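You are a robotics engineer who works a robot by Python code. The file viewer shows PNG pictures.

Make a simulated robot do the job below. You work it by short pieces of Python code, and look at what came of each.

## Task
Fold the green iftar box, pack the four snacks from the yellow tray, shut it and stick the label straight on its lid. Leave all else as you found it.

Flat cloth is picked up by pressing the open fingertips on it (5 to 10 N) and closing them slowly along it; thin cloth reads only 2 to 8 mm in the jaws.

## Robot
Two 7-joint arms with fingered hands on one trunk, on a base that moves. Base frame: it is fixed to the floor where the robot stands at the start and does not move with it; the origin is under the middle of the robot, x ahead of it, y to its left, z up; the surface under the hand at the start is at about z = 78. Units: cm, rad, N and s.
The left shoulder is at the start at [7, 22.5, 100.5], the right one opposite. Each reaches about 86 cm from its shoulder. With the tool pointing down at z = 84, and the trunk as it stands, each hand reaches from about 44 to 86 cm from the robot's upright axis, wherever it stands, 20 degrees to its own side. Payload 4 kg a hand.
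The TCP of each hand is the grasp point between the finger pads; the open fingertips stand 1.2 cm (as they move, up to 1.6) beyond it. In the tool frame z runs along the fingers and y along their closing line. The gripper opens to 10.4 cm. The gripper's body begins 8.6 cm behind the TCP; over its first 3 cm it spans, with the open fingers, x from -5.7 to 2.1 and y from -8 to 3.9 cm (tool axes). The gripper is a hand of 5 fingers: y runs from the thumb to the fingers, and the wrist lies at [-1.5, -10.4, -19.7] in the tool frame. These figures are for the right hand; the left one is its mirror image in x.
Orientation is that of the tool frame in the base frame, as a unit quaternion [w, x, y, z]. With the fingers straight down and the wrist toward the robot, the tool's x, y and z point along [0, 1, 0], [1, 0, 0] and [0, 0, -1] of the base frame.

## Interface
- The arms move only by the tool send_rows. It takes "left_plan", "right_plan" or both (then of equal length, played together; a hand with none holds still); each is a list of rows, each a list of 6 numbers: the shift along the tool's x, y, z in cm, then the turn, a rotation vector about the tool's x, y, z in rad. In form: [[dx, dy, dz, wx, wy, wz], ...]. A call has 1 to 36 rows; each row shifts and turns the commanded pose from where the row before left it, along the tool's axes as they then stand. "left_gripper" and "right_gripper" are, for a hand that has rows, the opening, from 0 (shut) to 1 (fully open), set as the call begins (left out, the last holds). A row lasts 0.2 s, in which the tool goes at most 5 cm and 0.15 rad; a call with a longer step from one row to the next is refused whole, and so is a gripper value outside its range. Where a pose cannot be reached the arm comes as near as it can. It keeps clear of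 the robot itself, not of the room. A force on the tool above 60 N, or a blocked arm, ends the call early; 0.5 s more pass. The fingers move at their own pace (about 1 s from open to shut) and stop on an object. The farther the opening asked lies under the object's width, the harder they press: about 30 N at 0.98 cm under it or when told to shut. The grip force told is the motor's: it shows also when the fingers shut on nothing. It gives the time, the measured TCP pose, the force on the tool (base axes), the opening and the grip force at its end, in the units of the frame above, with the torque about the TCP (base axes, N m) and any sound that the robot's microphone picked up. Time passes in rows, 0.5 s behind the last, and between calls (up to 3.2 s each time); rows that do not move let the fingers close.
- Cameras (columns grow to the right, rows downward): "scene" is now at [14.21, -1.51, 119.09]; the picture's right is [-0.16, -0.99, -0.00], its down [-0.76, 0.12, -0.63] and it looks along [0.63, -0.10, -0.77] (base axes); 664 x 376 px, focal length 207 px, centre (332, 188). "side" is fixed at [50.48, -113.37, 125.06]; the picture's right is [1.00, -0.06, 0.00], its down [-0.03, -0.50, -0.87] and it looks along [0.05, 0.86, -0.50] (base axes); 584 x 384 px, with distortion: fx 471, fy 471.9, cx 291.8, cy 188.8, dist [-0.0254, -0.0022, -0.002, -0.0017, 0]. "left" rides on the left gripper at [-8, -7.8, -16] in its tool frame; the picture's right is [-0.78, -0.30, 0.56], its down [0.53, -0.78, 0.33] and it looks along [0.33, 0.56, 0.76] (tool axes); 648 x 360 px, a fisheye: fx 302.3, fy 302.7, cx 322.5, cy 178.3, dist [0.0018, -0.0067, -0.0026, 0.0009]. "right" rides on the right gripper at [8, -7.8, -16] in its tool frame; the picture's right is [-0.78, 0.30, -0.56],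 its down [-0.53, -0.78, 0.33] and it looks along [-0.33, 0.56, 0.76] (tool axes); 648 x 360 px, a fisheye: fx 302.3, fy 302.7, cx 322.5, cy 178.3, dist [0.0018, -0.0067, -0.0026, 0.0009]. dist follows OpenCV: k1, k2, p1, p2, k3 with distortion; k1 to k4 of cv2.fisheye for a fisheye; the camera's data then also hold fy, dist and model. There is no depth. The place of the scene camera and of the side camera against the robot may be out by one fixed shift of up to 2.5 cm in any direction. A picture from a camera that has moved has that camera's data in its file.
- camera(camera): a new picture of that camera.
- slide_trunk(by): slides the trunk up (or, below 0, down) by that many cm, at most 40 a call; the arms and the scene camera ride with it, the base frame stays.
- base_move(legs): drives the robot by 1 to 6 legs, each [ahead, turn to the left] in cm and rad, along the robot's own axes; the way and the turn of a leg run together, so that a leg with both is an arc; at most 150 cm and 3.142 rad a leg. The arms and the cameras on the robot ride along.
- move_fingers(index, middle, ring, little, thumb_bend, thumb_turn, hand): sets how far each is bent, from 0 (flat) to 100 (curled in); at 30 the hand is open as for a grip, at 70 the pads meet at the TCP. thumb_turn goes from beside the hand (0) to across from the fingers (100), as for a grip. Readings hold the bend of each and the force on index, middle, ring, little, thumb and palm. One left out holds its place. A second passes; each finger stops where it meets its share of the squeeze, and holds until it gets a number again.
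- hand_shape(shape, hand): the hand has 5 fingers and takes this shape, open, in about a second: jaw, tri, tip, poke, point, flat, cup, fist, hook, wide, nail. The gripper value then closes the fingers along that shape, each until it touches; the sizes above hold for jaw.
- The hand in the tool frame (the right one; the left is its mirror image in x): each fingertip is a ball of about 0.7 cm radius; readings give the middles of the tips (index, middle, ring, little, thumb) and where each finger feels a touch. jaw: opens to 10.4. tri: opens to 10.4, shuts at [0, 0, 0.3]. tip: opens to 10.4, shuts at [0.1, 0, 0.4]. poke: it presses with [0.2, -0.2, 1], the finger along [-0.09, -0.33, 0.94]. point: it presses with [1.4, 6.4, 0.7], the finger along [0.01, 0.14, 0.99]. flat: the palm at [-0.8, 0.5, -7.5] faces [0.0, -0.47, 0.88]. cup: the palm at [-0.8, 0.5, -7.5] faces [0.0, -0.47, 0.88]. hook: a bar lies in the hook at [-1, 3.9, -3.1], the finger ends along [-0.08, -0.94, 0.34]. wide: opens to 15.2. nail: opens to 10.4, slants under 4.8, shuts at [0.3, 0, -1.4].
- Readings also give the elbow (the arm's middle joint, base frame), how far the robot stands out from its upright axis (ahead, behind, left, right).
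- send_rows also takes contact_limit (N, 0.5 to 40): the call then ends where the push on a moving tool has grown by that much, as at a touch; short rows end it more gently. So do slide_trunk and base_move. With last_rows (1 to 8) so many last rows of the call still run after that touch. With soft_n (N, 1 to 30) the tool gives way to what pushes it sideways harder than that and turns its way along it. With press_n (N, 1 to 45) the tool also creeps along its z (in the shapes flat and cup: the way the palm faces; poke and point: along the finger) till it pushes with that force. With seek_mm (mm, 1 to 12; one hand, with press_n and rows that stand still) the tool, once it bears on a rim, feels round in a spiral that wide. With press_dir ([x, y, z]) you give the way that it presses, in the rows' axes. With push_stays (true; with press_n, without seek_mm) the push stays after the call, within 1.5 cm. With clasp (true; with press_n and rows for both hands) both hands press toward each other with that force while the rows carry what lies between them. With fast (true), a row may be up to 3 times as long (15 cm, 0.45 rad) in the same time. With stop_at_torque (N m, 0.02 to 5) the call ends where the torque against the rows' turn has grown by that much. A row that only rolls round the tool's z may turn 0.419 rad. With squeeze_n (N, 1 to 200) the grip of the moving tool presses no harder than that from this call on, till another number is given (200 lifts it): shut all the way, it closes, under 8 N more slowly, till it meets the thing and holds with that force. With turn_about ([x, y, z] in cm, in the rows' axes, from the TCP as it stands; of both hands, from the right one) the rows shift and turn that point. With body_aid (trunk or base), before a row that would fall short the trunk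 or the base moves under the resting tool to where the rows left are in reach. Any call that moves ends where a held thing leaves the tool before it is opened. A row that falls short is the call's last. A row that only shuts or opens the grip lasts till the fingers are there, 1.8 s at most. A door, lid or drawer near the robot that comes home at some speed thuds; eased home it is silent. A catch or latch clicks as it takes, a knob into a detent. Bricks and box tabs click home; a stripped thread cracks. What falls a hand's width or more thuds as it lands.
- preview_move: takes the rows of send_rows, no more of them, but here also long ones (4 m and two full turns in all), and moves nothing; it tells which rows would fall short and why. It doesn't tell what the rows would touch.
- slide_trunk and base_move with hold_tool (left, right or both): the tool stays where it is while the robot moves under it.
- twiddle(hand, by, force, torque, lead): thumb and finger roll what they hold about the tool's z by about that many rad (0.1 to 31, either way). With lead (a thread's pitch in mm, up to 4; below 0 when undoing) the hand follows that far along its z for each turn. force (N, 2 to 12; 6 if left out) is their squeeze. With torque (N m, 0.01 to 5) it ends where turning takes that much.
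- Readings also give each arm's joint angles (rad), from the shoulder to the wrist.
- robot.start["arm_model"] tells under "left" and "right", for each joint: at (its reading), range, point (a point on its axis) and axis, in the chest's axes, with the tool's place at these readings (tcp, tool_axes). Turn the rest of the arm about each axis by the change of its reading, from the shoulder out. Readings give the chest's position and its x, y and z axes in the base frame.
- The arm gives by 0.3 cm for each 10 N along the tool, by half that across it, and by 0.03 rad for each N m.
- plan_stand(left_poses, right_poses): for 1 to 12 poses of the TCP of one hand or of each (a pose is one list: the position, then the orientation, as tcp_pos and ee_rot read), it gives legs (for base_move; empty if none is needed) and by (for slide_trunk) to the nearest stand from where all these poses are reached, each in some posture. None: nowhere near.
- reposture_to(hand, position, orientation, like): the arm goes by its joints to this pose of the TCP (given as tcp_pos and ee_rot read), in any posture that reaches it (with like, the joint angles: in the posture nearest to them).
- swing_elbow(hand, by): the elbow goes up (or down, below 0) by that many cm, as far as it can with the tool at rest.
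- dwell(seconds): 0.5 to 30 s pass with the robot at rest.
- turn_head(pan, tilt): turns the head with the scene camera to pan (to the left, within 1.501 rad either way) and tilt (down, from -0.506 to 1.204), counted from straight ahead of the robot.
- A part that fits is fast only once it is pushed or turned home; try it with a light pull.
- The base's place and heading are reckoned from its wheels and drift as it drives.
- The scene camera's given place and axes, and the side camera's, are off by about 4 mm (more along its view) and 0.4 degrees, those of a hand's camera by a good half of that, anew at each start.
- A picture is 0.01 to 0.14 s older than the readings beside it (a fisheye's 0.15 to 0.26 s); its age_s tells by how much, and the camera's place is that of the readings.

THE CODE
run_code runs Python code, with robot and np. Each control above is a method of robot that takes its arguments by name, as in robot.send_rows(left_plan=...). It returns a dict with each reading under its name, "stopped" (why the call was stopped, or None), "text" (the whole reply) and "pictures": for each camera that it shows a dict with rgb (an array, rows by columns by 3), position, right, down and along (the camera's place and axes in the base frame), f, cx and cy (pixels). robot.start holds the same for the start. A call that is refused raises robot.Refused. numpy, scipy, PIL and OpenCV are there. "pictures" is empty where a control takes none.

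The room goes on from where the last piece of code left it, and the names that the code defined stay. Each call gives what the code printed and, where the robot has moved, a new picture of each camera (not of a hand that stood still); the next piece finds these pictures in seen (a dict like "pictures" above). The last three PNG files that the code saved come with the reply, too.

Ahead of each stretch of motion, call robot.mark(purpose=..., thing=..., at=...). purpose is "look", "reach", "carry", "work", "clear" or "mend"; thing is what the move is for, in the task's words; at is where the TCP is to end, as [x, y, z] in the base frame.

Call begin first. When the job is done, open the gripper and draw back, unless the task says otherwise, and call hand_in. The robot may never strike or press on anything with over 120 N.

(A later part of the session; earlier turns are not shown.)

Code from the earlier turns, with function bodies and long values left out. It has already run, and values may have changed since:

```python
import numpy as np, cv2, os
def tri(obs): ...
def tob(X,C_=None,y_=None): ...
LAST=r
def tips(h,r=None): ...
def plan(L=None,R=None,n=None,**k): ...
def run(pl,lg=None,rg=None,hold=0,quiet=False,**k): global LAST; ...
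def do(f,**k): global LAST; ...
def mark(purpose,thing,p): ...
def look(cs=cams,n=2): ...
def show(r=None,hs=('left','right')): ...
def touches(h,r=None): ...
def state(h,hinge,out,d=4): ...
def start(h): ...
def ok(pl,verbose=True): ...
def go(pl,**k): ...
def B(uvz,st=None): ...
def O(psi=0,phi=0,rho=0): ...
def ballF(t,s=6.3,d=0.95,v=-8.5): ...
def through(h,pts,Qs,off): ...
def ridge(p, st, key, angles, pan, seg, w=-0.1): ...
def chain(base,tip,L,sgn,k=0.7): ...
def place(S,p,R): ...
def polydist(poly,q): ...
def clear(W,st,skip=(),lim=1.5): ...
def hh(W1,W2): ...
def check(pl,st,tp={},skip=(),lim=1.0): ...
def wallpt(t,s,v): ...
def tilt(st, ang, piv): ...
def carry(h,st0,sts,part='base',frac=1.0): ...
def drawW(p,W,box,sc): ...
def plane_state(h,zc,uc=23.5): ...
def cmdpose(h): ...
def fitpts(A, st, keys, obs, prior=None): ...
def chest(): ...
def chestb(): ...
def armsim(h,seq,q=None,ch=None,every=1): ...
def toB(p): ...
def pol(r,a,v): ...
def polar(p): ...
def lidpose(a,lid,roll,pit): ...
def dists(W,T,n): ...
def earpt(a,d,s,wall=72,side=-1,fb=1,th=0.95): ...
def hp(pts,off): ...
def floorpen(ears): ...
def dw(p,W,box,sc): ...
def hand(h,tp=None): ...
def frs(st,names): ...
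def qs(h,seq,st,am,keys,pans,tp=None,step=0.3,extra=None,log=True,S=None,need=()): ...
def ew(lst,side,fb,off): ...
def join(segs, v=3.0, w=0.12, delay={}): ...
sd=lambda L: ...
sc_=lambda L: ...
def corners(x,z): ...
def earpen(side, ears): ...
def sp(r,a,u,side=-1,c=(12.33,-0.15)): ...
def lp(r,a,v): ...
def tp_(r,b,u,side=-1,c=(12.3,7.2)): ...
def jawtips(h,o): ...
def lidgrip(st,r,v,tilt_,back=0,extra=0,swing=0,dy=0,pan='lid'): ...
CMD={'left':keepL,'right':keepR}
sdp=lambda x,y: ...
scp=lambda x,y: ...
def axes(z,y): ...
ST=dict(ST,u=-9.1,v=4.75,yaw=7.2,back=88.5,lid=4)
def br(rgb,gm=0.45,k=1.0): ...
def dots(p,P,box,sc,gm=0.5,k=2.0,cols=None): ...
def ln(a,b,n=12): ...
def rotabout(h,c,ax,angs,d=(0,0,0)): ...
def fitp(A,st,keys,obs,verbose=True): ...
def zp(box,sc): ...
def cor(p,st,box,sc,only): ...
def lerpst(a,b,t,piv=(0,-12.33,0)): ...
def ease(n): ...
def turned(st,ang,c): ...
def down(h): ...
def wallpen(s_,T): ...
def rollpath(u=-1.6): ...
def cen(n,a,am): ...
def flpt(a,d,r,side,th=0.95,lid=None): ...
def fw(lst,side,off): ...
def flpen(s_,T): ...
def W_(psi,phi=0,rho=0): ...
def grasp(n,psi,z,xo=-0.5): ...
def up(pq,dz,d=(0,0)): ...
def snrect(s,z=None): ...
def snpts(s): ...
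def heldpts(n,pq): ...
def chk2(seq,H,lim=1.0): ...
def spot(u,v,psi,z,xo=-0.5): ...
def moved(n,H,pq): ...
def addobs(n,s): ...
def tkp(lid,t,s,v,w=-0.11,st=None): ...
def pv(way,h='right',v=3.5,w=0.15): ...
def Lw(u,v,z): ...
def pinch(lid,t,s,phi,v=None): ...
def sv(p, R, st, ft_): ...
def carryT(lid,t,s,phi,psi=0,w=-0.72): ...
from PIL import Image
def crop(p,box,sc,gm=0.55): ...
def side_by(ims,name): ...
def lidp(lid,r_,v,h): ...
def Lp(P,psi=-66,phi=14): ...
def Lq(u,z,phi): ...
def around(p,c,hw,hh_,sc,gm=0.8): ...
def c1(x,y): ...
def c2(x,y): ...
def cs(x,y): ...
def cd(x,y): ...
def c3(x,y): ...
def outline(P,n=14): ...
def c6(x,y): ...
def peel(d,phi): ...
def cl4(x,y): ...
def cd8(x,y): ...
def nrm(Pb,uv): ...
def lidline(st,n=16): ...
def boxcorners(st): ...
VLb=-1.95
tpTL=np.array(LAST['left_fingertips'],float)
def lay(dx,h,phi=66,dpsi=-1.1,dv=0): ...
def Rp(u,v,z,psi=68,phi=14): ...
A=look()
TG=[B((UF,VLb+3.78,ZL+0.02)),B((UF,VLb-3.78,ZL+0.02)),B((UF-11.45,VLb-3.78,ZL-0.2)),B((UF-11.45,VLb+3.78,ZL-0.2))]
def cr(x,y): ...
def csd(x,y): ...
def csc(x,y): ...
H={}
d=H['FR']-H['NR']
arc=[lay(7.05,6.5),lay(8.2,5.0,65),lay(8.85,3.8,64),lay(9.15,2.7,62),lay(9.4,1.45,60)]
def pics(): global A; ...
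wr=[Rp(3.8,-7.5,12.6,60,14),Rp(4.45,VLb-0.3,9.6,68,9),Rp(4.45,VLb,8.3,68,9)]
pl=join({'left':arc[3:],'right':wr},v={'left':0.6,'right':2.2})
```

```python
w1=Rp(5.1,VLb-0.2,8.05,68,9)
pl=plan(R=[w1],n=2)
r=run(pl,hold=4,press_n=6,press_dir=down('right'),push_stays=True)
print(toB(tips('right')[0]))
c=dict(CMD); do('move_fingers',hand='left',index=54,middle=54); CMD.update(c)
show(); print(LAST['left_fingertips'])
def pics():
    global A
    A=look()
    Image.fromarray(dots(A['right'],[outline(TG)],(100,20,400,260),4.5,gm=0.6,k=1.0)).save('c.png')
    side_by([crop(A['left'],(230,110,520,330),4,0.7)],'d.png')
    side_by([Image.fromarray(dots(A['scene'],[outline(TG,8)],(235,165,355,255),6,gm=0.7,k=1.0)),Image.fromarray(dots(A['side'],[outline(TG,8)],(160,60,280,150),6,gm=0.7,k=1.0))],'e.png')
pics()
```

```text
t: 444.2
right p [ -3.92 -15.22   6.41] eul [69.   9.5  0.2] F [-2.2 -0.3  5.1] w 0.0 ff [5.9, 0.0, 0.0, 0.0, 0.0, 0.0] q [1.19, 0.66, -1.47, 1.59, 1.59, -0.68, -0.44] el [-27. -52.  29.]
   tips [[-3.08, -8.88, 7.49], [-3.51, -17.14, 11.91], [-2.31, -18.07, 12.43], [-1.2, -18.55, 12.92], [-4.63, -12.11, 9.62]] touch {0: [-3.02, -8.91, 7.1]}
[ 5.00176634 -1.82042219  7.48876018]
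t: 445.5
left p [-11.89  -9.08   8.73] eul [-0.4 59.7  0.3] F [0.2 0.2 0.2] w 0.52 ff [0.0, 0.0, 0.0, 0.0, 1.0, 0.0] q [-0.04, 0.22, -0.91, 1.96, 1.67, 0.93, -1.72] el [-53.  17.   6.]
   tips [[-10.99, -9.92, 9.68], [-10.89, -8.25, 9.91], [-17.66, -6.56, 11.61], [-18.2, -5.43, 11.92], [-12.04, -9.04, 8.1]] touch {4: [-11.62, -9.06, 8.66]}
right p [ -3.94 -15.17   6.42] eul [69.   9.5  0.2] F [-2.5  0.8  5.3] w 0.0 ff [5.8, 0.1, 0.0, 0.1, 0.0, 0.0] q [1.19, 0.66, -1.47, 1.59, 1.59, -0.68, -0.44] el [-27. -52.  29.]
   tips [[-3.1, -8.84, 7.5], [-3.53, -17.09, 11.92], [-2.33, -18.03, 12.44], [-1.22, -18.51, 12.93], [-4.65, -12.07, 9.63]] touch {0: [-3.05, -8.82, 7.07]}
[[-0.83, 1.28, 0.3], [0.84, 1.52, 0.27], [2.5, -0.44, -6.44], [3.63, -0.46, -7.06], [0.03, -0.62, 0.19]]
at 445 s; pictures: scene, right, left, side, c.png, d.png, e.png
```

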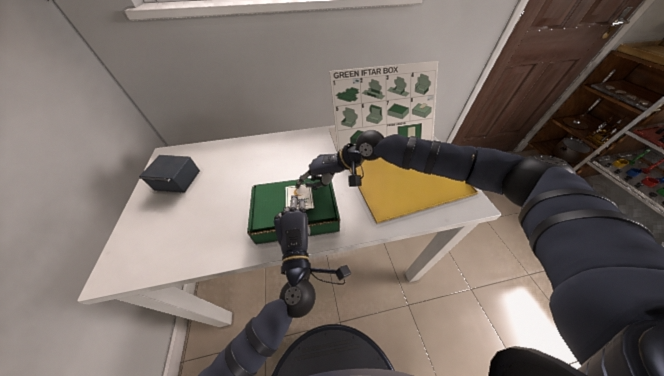

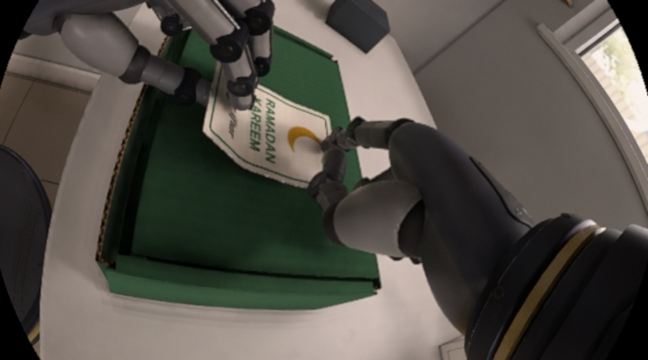

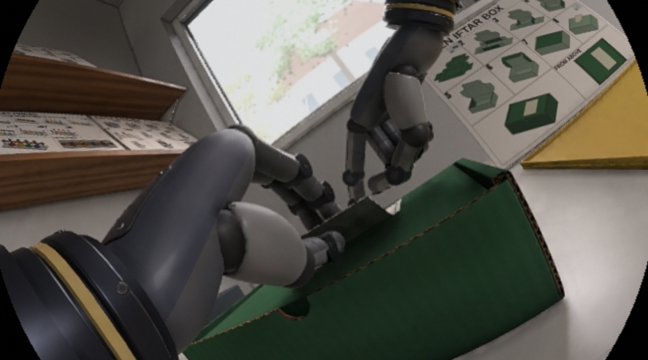

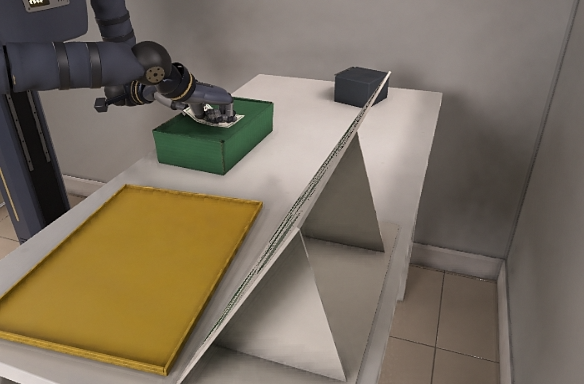

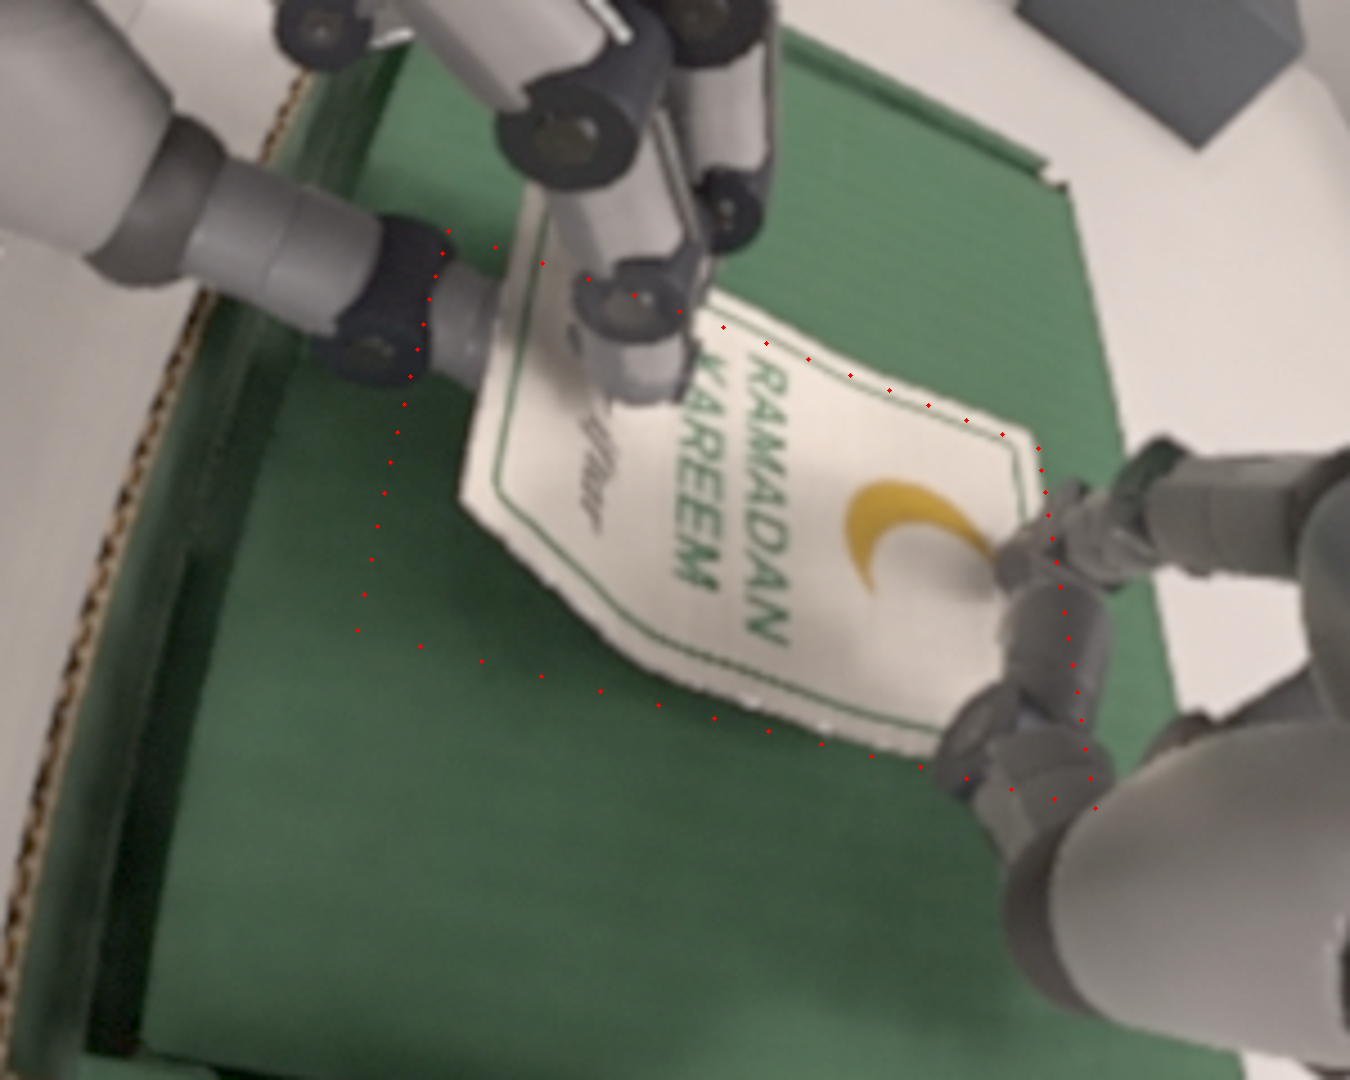

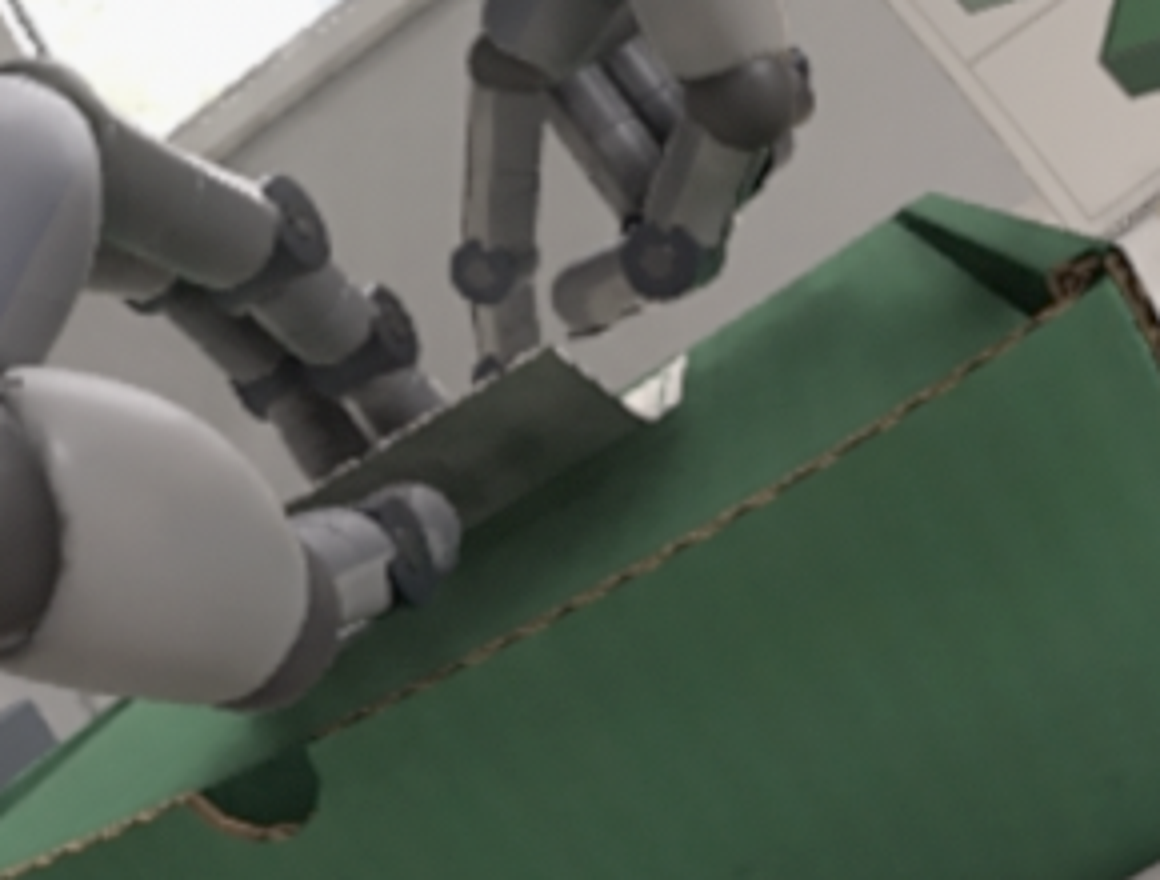

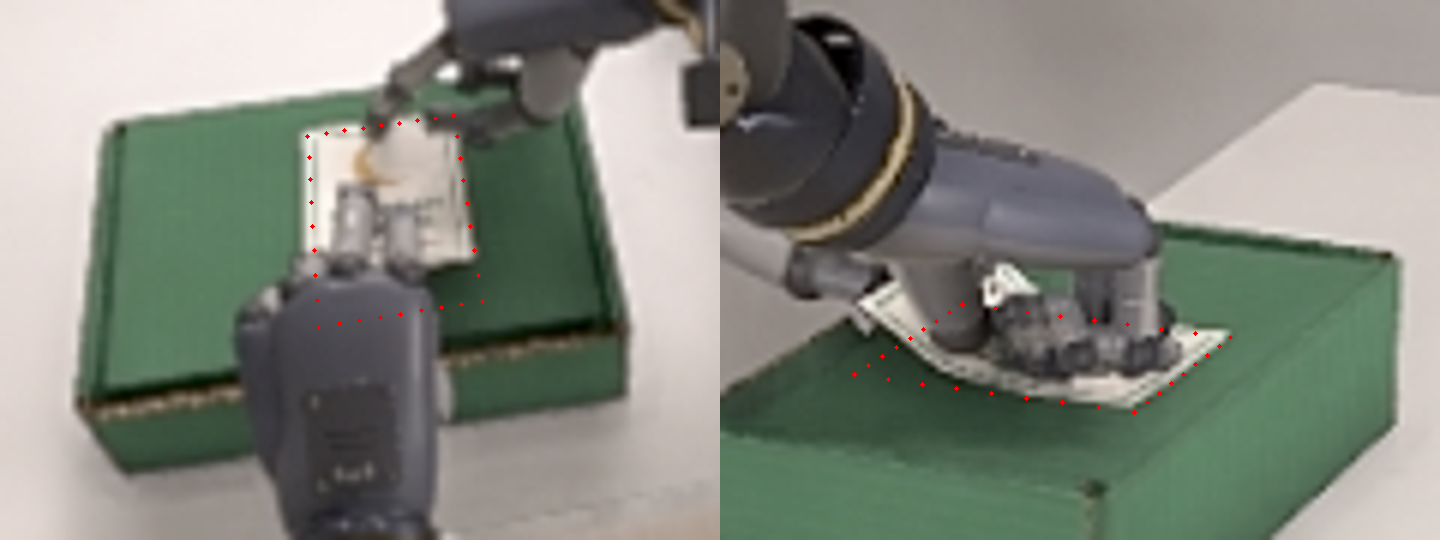

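```python
p,R=start('left')
mark('clear','label',p+np.array([-3,0,0]))
pl={'left':[(p,R)]+[(p+np.array([-d,0,z]),R) for d,z in [(0.4,-0.15),(0.9,-0.25),(1.4,-0.25),(1.9,-0.15),(2.4,0.0),(2.9,0.1)]]}
check(pl,ST,lim=0.3)
r=go(pl,contact_limit=4)
show(hs=('right',)); print(LAST['left_fingertips'])
pics()
```

```text
1 {'l': {'lid': (0.2, 'thumb')}} 
2 {'l': {'front': (0.2, 'thumb'), 'lid': (0.1, 'thumb'), 'tuck': (0.1, 'thumb')}} 
3 {'l': {'front': (0.1, 'thumb'), 'lid': (0.1, 'thumb'), 'tuck': (0.2, 'thumb')}} 
4 {'l': {'front': (0.1, 'thumb'), 'lid': (0.3, 'thumb'), 'tuck': (0.3, 'thumb')}} 
5 {'l': {'front': (0.1, 'thumb')}} 
t: 446.6 | stopped in row 3 (left hand): the force on the tool changed by as much as was asked; the commanded pose now lies on the row's line, as far along as the tool got
left p [-12.28  -9.05   8.68] eul [-0.4 59.7  0.3] F [-0.1 -0.   0.2] w 1.52 ff [0.0, 0.0, 0.0, 0.1, 1.0, 0.0] q [-0.04, 0.22, -0.91, 1.96, 1.66, 0.93, -1.71] el [-53.  17.   6.]
   tips [[-10.81, -10.02, 10.5], [-10.73, -8.38, 10.65], [-18.05, -6.54, 11.56], [-18.59, -5.4, 11.87], [-12.43, -9.02, 8.05]] touch {4: [-12.05, -9.04, 8.67]}
t: 446.6 | stopped in row 3 (left hand): the force on the tool changed by as much as was asked; the commanded pose now lies on the row's line, as far along as the tool got
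right p [ -3.89 -15.2    6.45] eul [69.   9.6  0.1] F [-1.5 -0.1  4.9] w 0.0 ff [5.8, 0.0, 0.1, 0.0, 0.0, 0.0] q [1.19, 0.66, -1.47, 1.59, 1.59, -0.68, -0.44] el [-27. -52.  29.]
   tips [[-2.97, -8.97, 7.41], [-3.49, -17.12, 11.95], [-2.28, -18.06, 12.47], [-1.18, -18.53, 12.97], [-4.6, -12.1, 9.66]] touch {0: [-2.96, -8.86, 7.06]}
[[-0.95, 2.32, 0.35], [0.7, 2.48, 0.34], [2.5, -0.44, -6.44], [3.63, -0.46, -7.06], [0.03, -0.62, 0.19]]
at 447 s; pictures: scene, left, side, c.png, d.png, e.png
```

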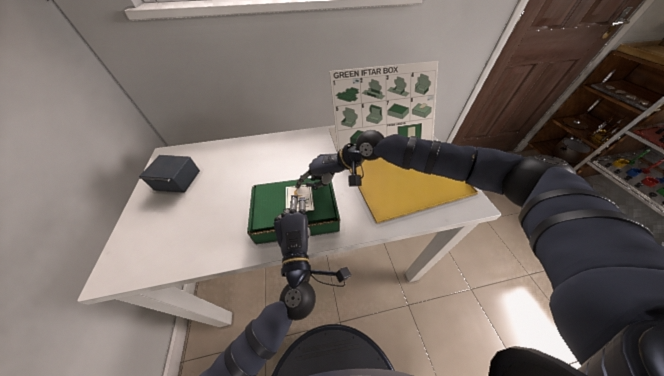

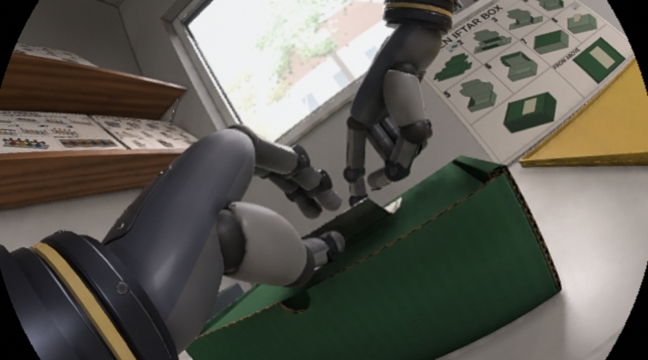

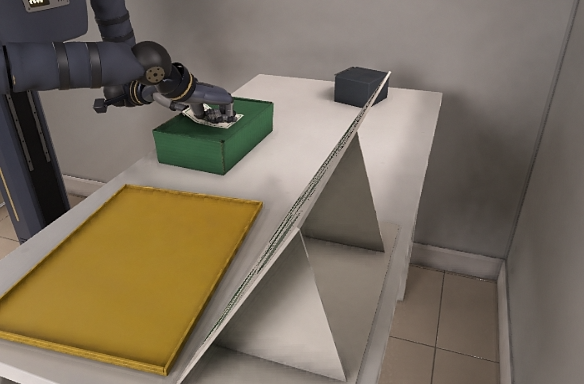

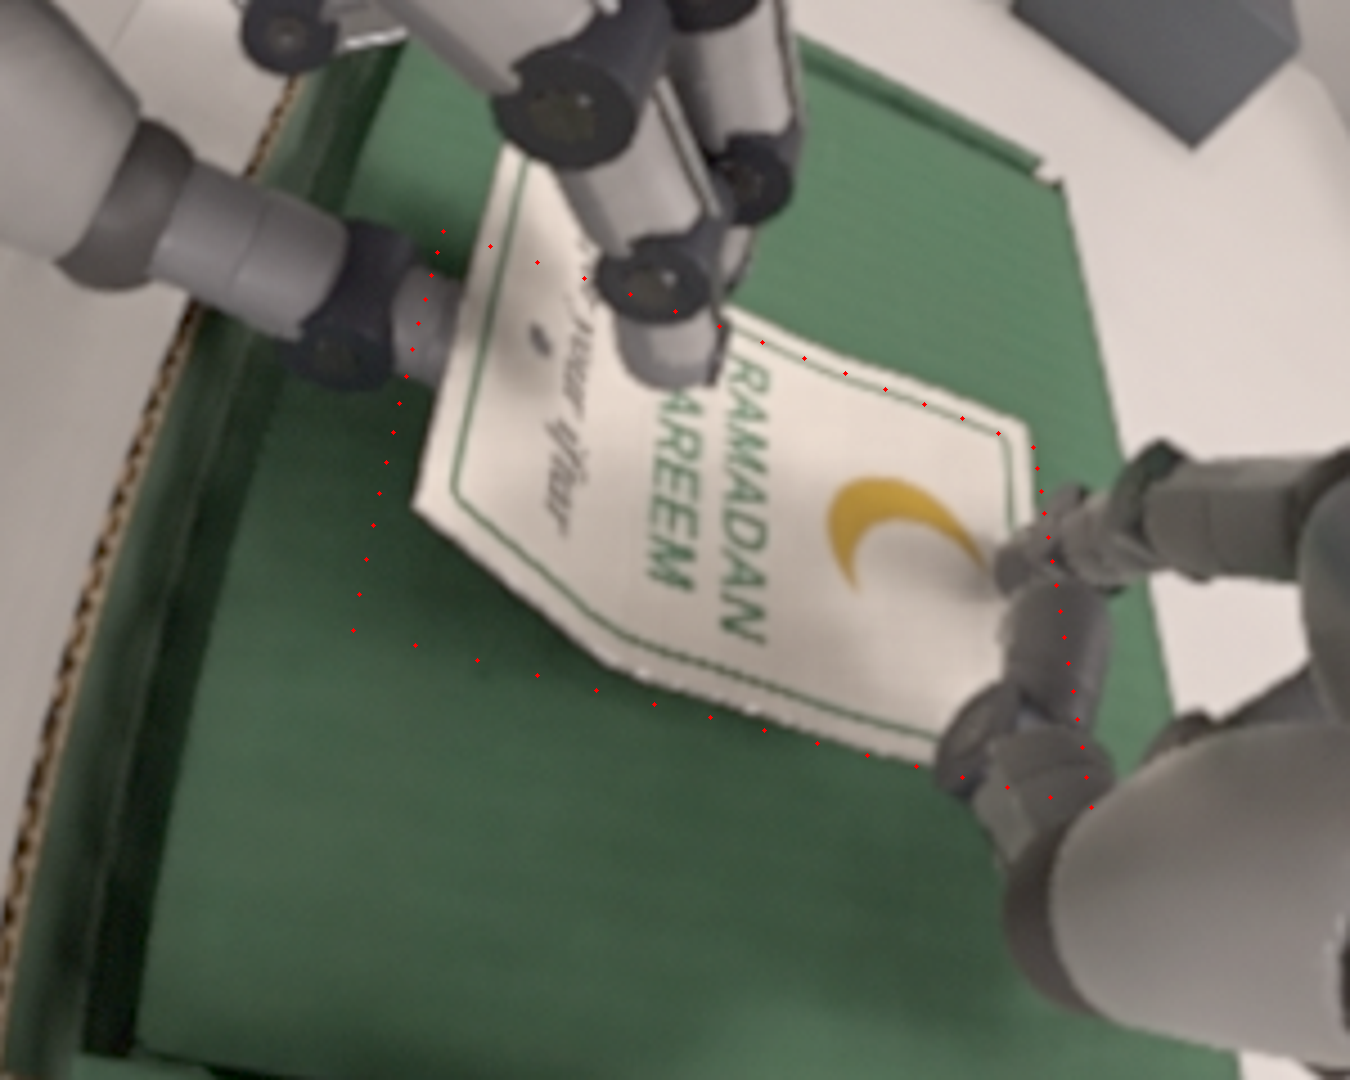

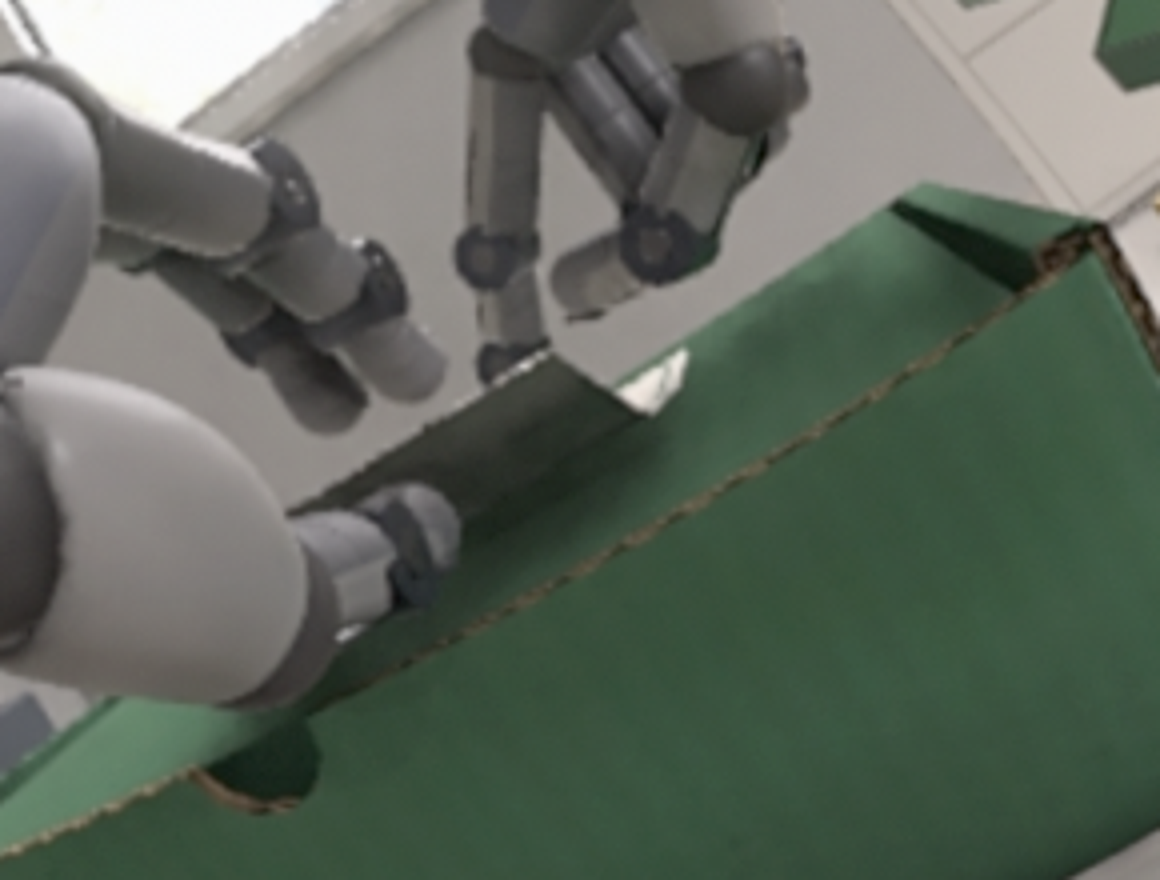

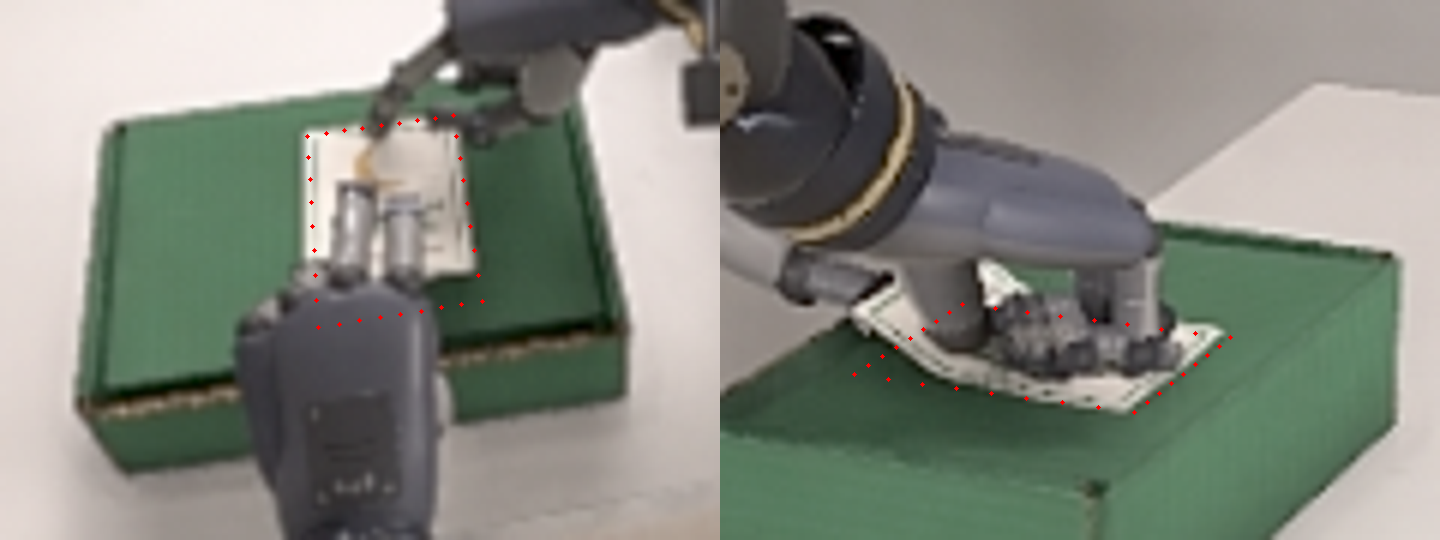

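```python
print(LAST['text'])
A=look()
side_by([crop(A['side'],(180,95,255,140),18,0.8)],'c.png')
side_by([crop(A['left'],(340,170,430,240),14,0.7)],'d.png')
side_by([crop(A['scene'],(275,170,325,220),14,0.9),crop(A['right'],(280,90,350,200),7,0.7)],'e.png')
```

```text
t: 446.6
left_tcp_pos: [34.25, -14.29, 87.08]
left_ee_rot: [0.42, 0.735, 0.46, 0.267]
left_force: [-0.1, 0.0, 0.2]
left_ft_torque: [-0.01, 0.0, -0.01]
left_gripper_width: 1.52
left_finger_force: 0.0
left_shape: fingers
left_bend: [58.0, 56.0, 100.0, 100.0, 72.0, 100.0]
left_finger forces: [0.0, 0.0, 0.0, 0.1, 1.0, 0.0]
left_fingertips: [[-0.95, 2.32, 0.35], [0.7, 2.48, 0.34], [2.5, -0.44, -6.44], [3.63, -0.46, -7.06], [0.03, -0.62, 0.19]]
left_touch: [-, -, -, -, [0.01, 0.11, 0.2]]
left_joint angles: [-0.045, 0.225, -0.911, 1.957, 1.66, 0.93, -1.712]
left_elbow: [9.17, 26.91, 84.48]
right_tcp_pos: [39.2, -23.44, 84.85]
right_ee_rot: [0.032, 0.392, 0.916, 0.077]
right_force: [-1.4, 0.5, 4.9]
right_still pressing with: 6
right_ft_torque: [0.32, -0.23, 0.12]
right_gripper_width: 0.0
right_finger_force: 0.0
right_shape: point
right_bend: [29.0, 100.0, 100.0, 100.0, 99.0, 87.0]
right_finger forces: [5.8, 0.0, 0.1, 0.0, 0.0, 0.0]
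right_fingertips: [[1.38, 6.22, 0.08], [-1.05, -0.71, -5.7], [-2.51, -1.06, -6.29], [-3.71, -1.03, -6.79], [1.78, 3.14, -2.72]]
right_touch: [[1.41, 6.27, 0.44], -, -, -, -]
right_joint angles: [1.192, 0.658, -1.466, 1.588, 1.59, -0.679, -0.44]
right_elbow: [2.34, -46.53, 106.93]
left joints allow a turn about the tool's z of: [1.396, -0.873]
trunk travel left (down, up): [-66.4, 27.6]
robot x, y, heading: [-9.34, 4.87, -0.444]
stands out: [61.8, 27.0, 35.3, 48.2]
chest position: [-9.09, 4.42, 116.88]
chest axes: [[0.903, -0.4297, 0.0008], [0.4297, 0.903, 0.0001], [-0.0007, 0.0002, 1.0]]
head pan, tilt: [-0.161, 0.883]
stopped in row 3 (left hand): the force on the tool changed by as much as was asked; the commanded pose now lies on the row's line, as far along as the tool got
at 447 s; pictures: c.png, d.png, e.png
```

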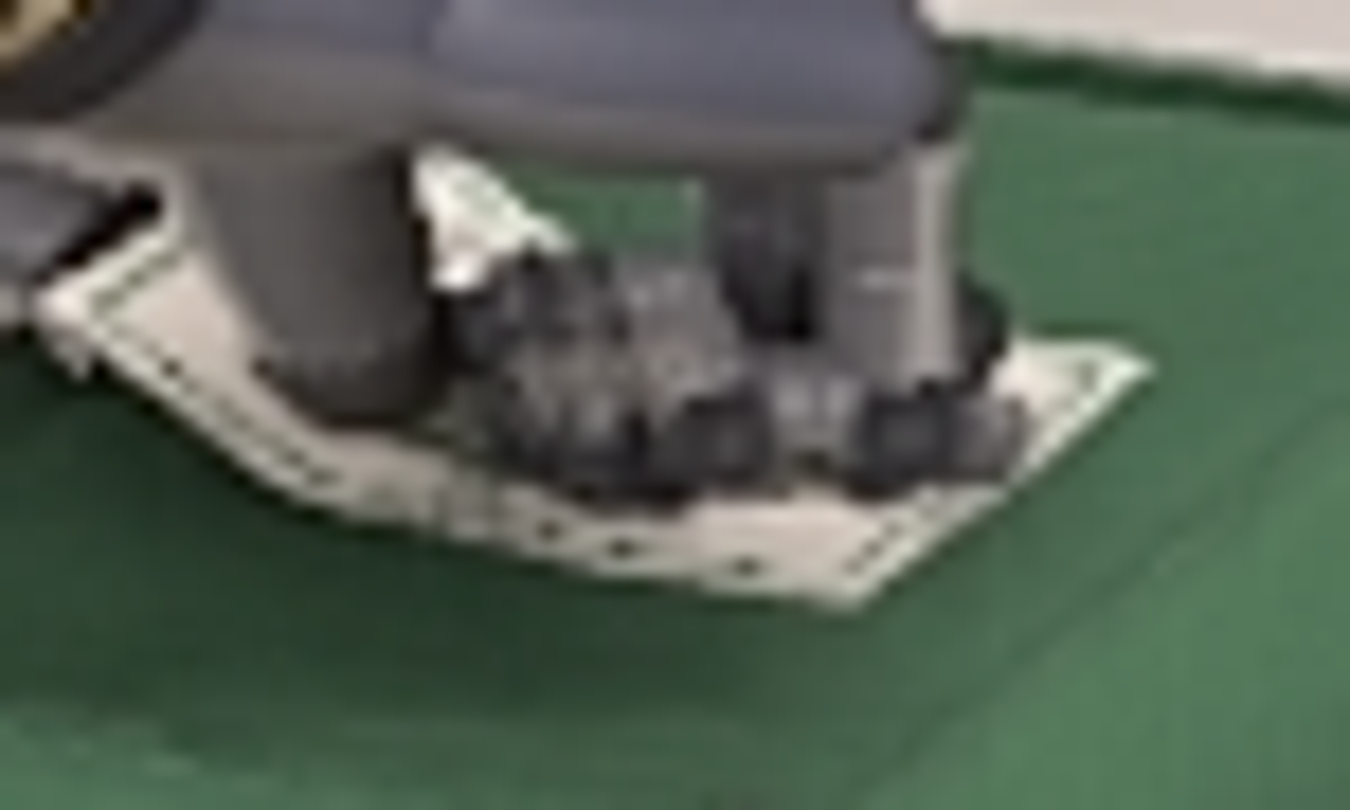

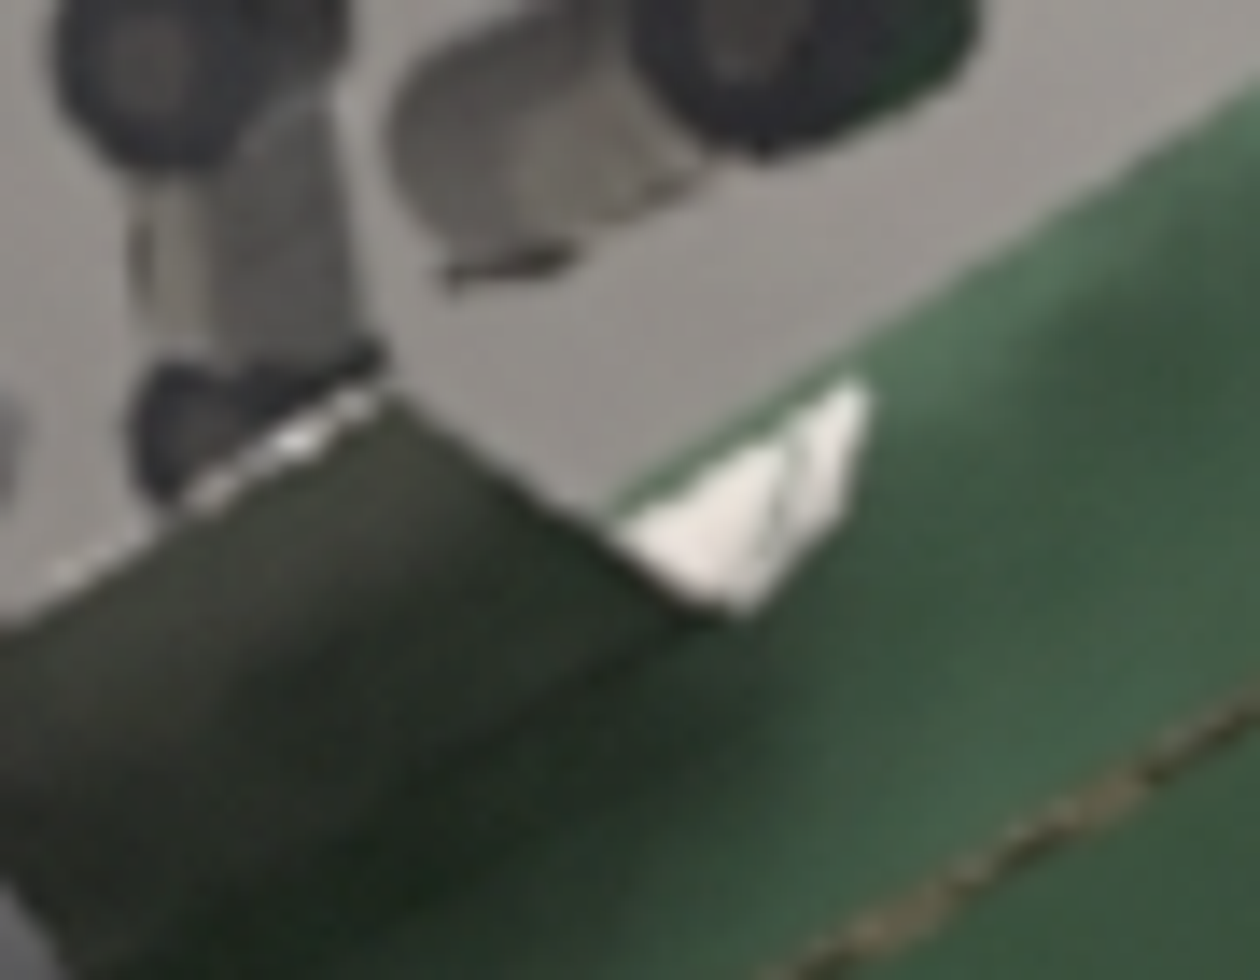

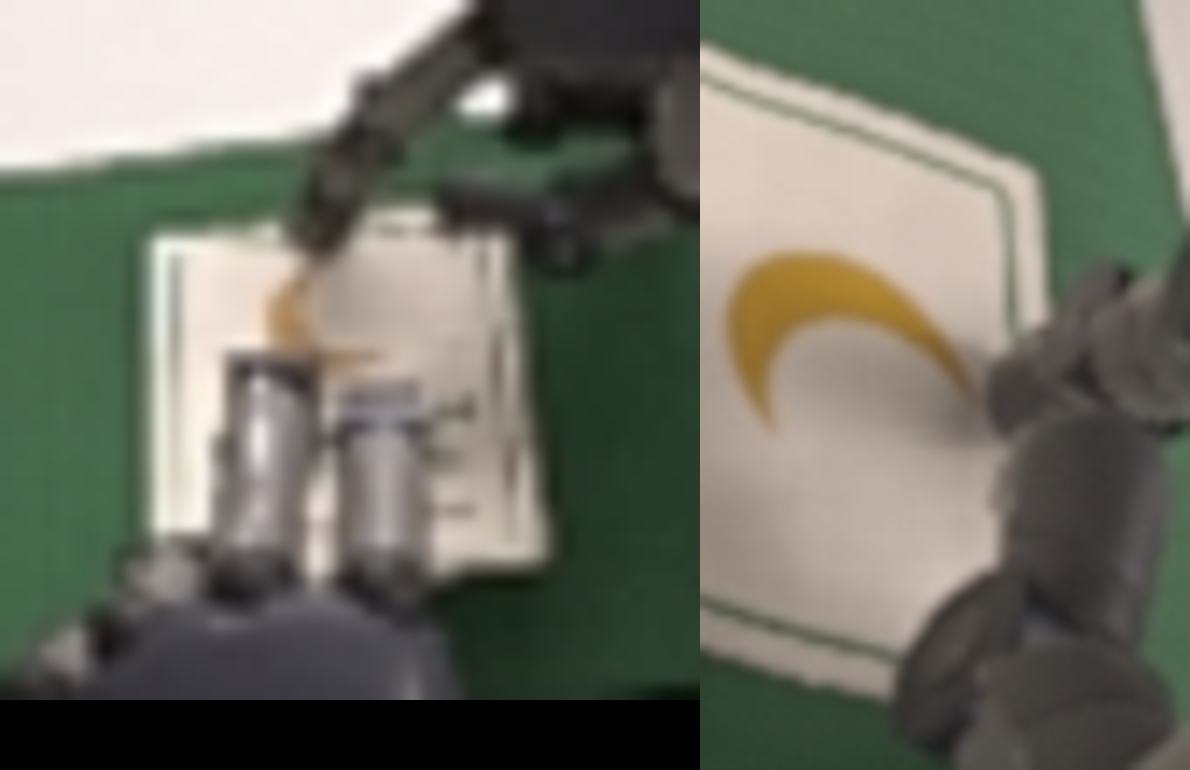

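```python
CMD['right']=None
pr=start('right')
mark('work','label',pr[0])
r=run({'right':[pr]*5},press_n=13,press_dir=down('right'),push_stays=True)
CMD['left']=None
p,R=start('left'); print(toB(p))
mark('clear','label',p+np.array([-2.6,0,0.1]))
pl={'left':[(p,R)]+[(p+np.array([-d,0,z]),R) for d,z in [(0.2,0),(0.4,0),(0.6,0),(0.8,0),(1.0,0),(1.25,0.02),(1.55,0.05),(1.9,0.1),(2.3,0.15),(2.7,0.2)]]}
r=go(pl,contact_limit=9)
show(hs=('right',)); print(LAST['left_fingertips'])
pics()
```

```text
t: 447.9
right p [ -3.79 -15.23   6.42] eul [68.9 10.2  0. ] F [-1.8 -1.   9.5] w 9.58 ff [10.3, 0.0, 0.0, 0.0, 0.0, 0.1] q [1.18, 0.66, -1.46, 1.58, 1.6, -0.67, -0.45] el [-27. -52.  28.]
   tips [[-2.84, -8.9, 7.62], [-3.43, -17.21, 11.9], [-2.23, -18.16, 12.42], [-1.13, -18.64, 12.92], [-4.51, -12.16, 9.66]] touch {0: [-2.83, -8.83, 7.21]}
[-4.17877259 -1.8856363   8.54273215]
t: 450.2 | stopped in row 9 (left hand): the force on the tool changed by as much as was asked; the commanded pose now lies on the row's line, as far along as the tool got
left p [-13.49  -9.14   8.65] eul [-0.5 59.8  0.3] F [-0.9 -0.1 -0.7] w 1.91 ff [0.1, 0.0, 0.0, 0.0, 0.1, 0.1] q [-0.07, 0.23, -0.92, 1.98, 1.64, 0.94, -1.71] el [-53.  18.   6.]
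   tips [[-11.79, -9.94, 10.65], [-11.75, -8.19, 10.84], [-19.26, -6.61, 11.52], [-19.79, -5.48, 11.82], [-13.64, -9.1, 8.02]] touch {}
t: 450.2 | stopped in row 9 (left hand): the force on the tool changed by as much as was asked; the commanded pose now lies on the row's line, as far along as the tool got
right p [ -3.87 -15.22   6.5 ] eul [69.  10.6  0. ] F [-2.2 -1.  12.5] w 0.02 ff [12.5, 0.0, 0.0, 0.1, 0.0, 0.1] q [1.18, 0.66, -1.46, 1.58, 1.6, -0.66, -0.46] el [-27. -52.  28.]
   tips [[-2.84, -8.93, 7.69], [-3.51, -17.23, 11.97], [-2.31, -18.18, 12.49], [-1.21, -18.67, 12.98], [-4.6, -12.17, 9.75]] touch {0: [-2.89, -9.06, 7.24]}
[[-0.77, 2.59, 0.47], [0.98, 2.76, 0.4], [2.5, -0.44, -6.44], [3.63, -0.46, -7.06], [0.03, -0.62, 0.19]]
at 450 s; pictures: scene, left, side, c.png, d.png, e.png
```

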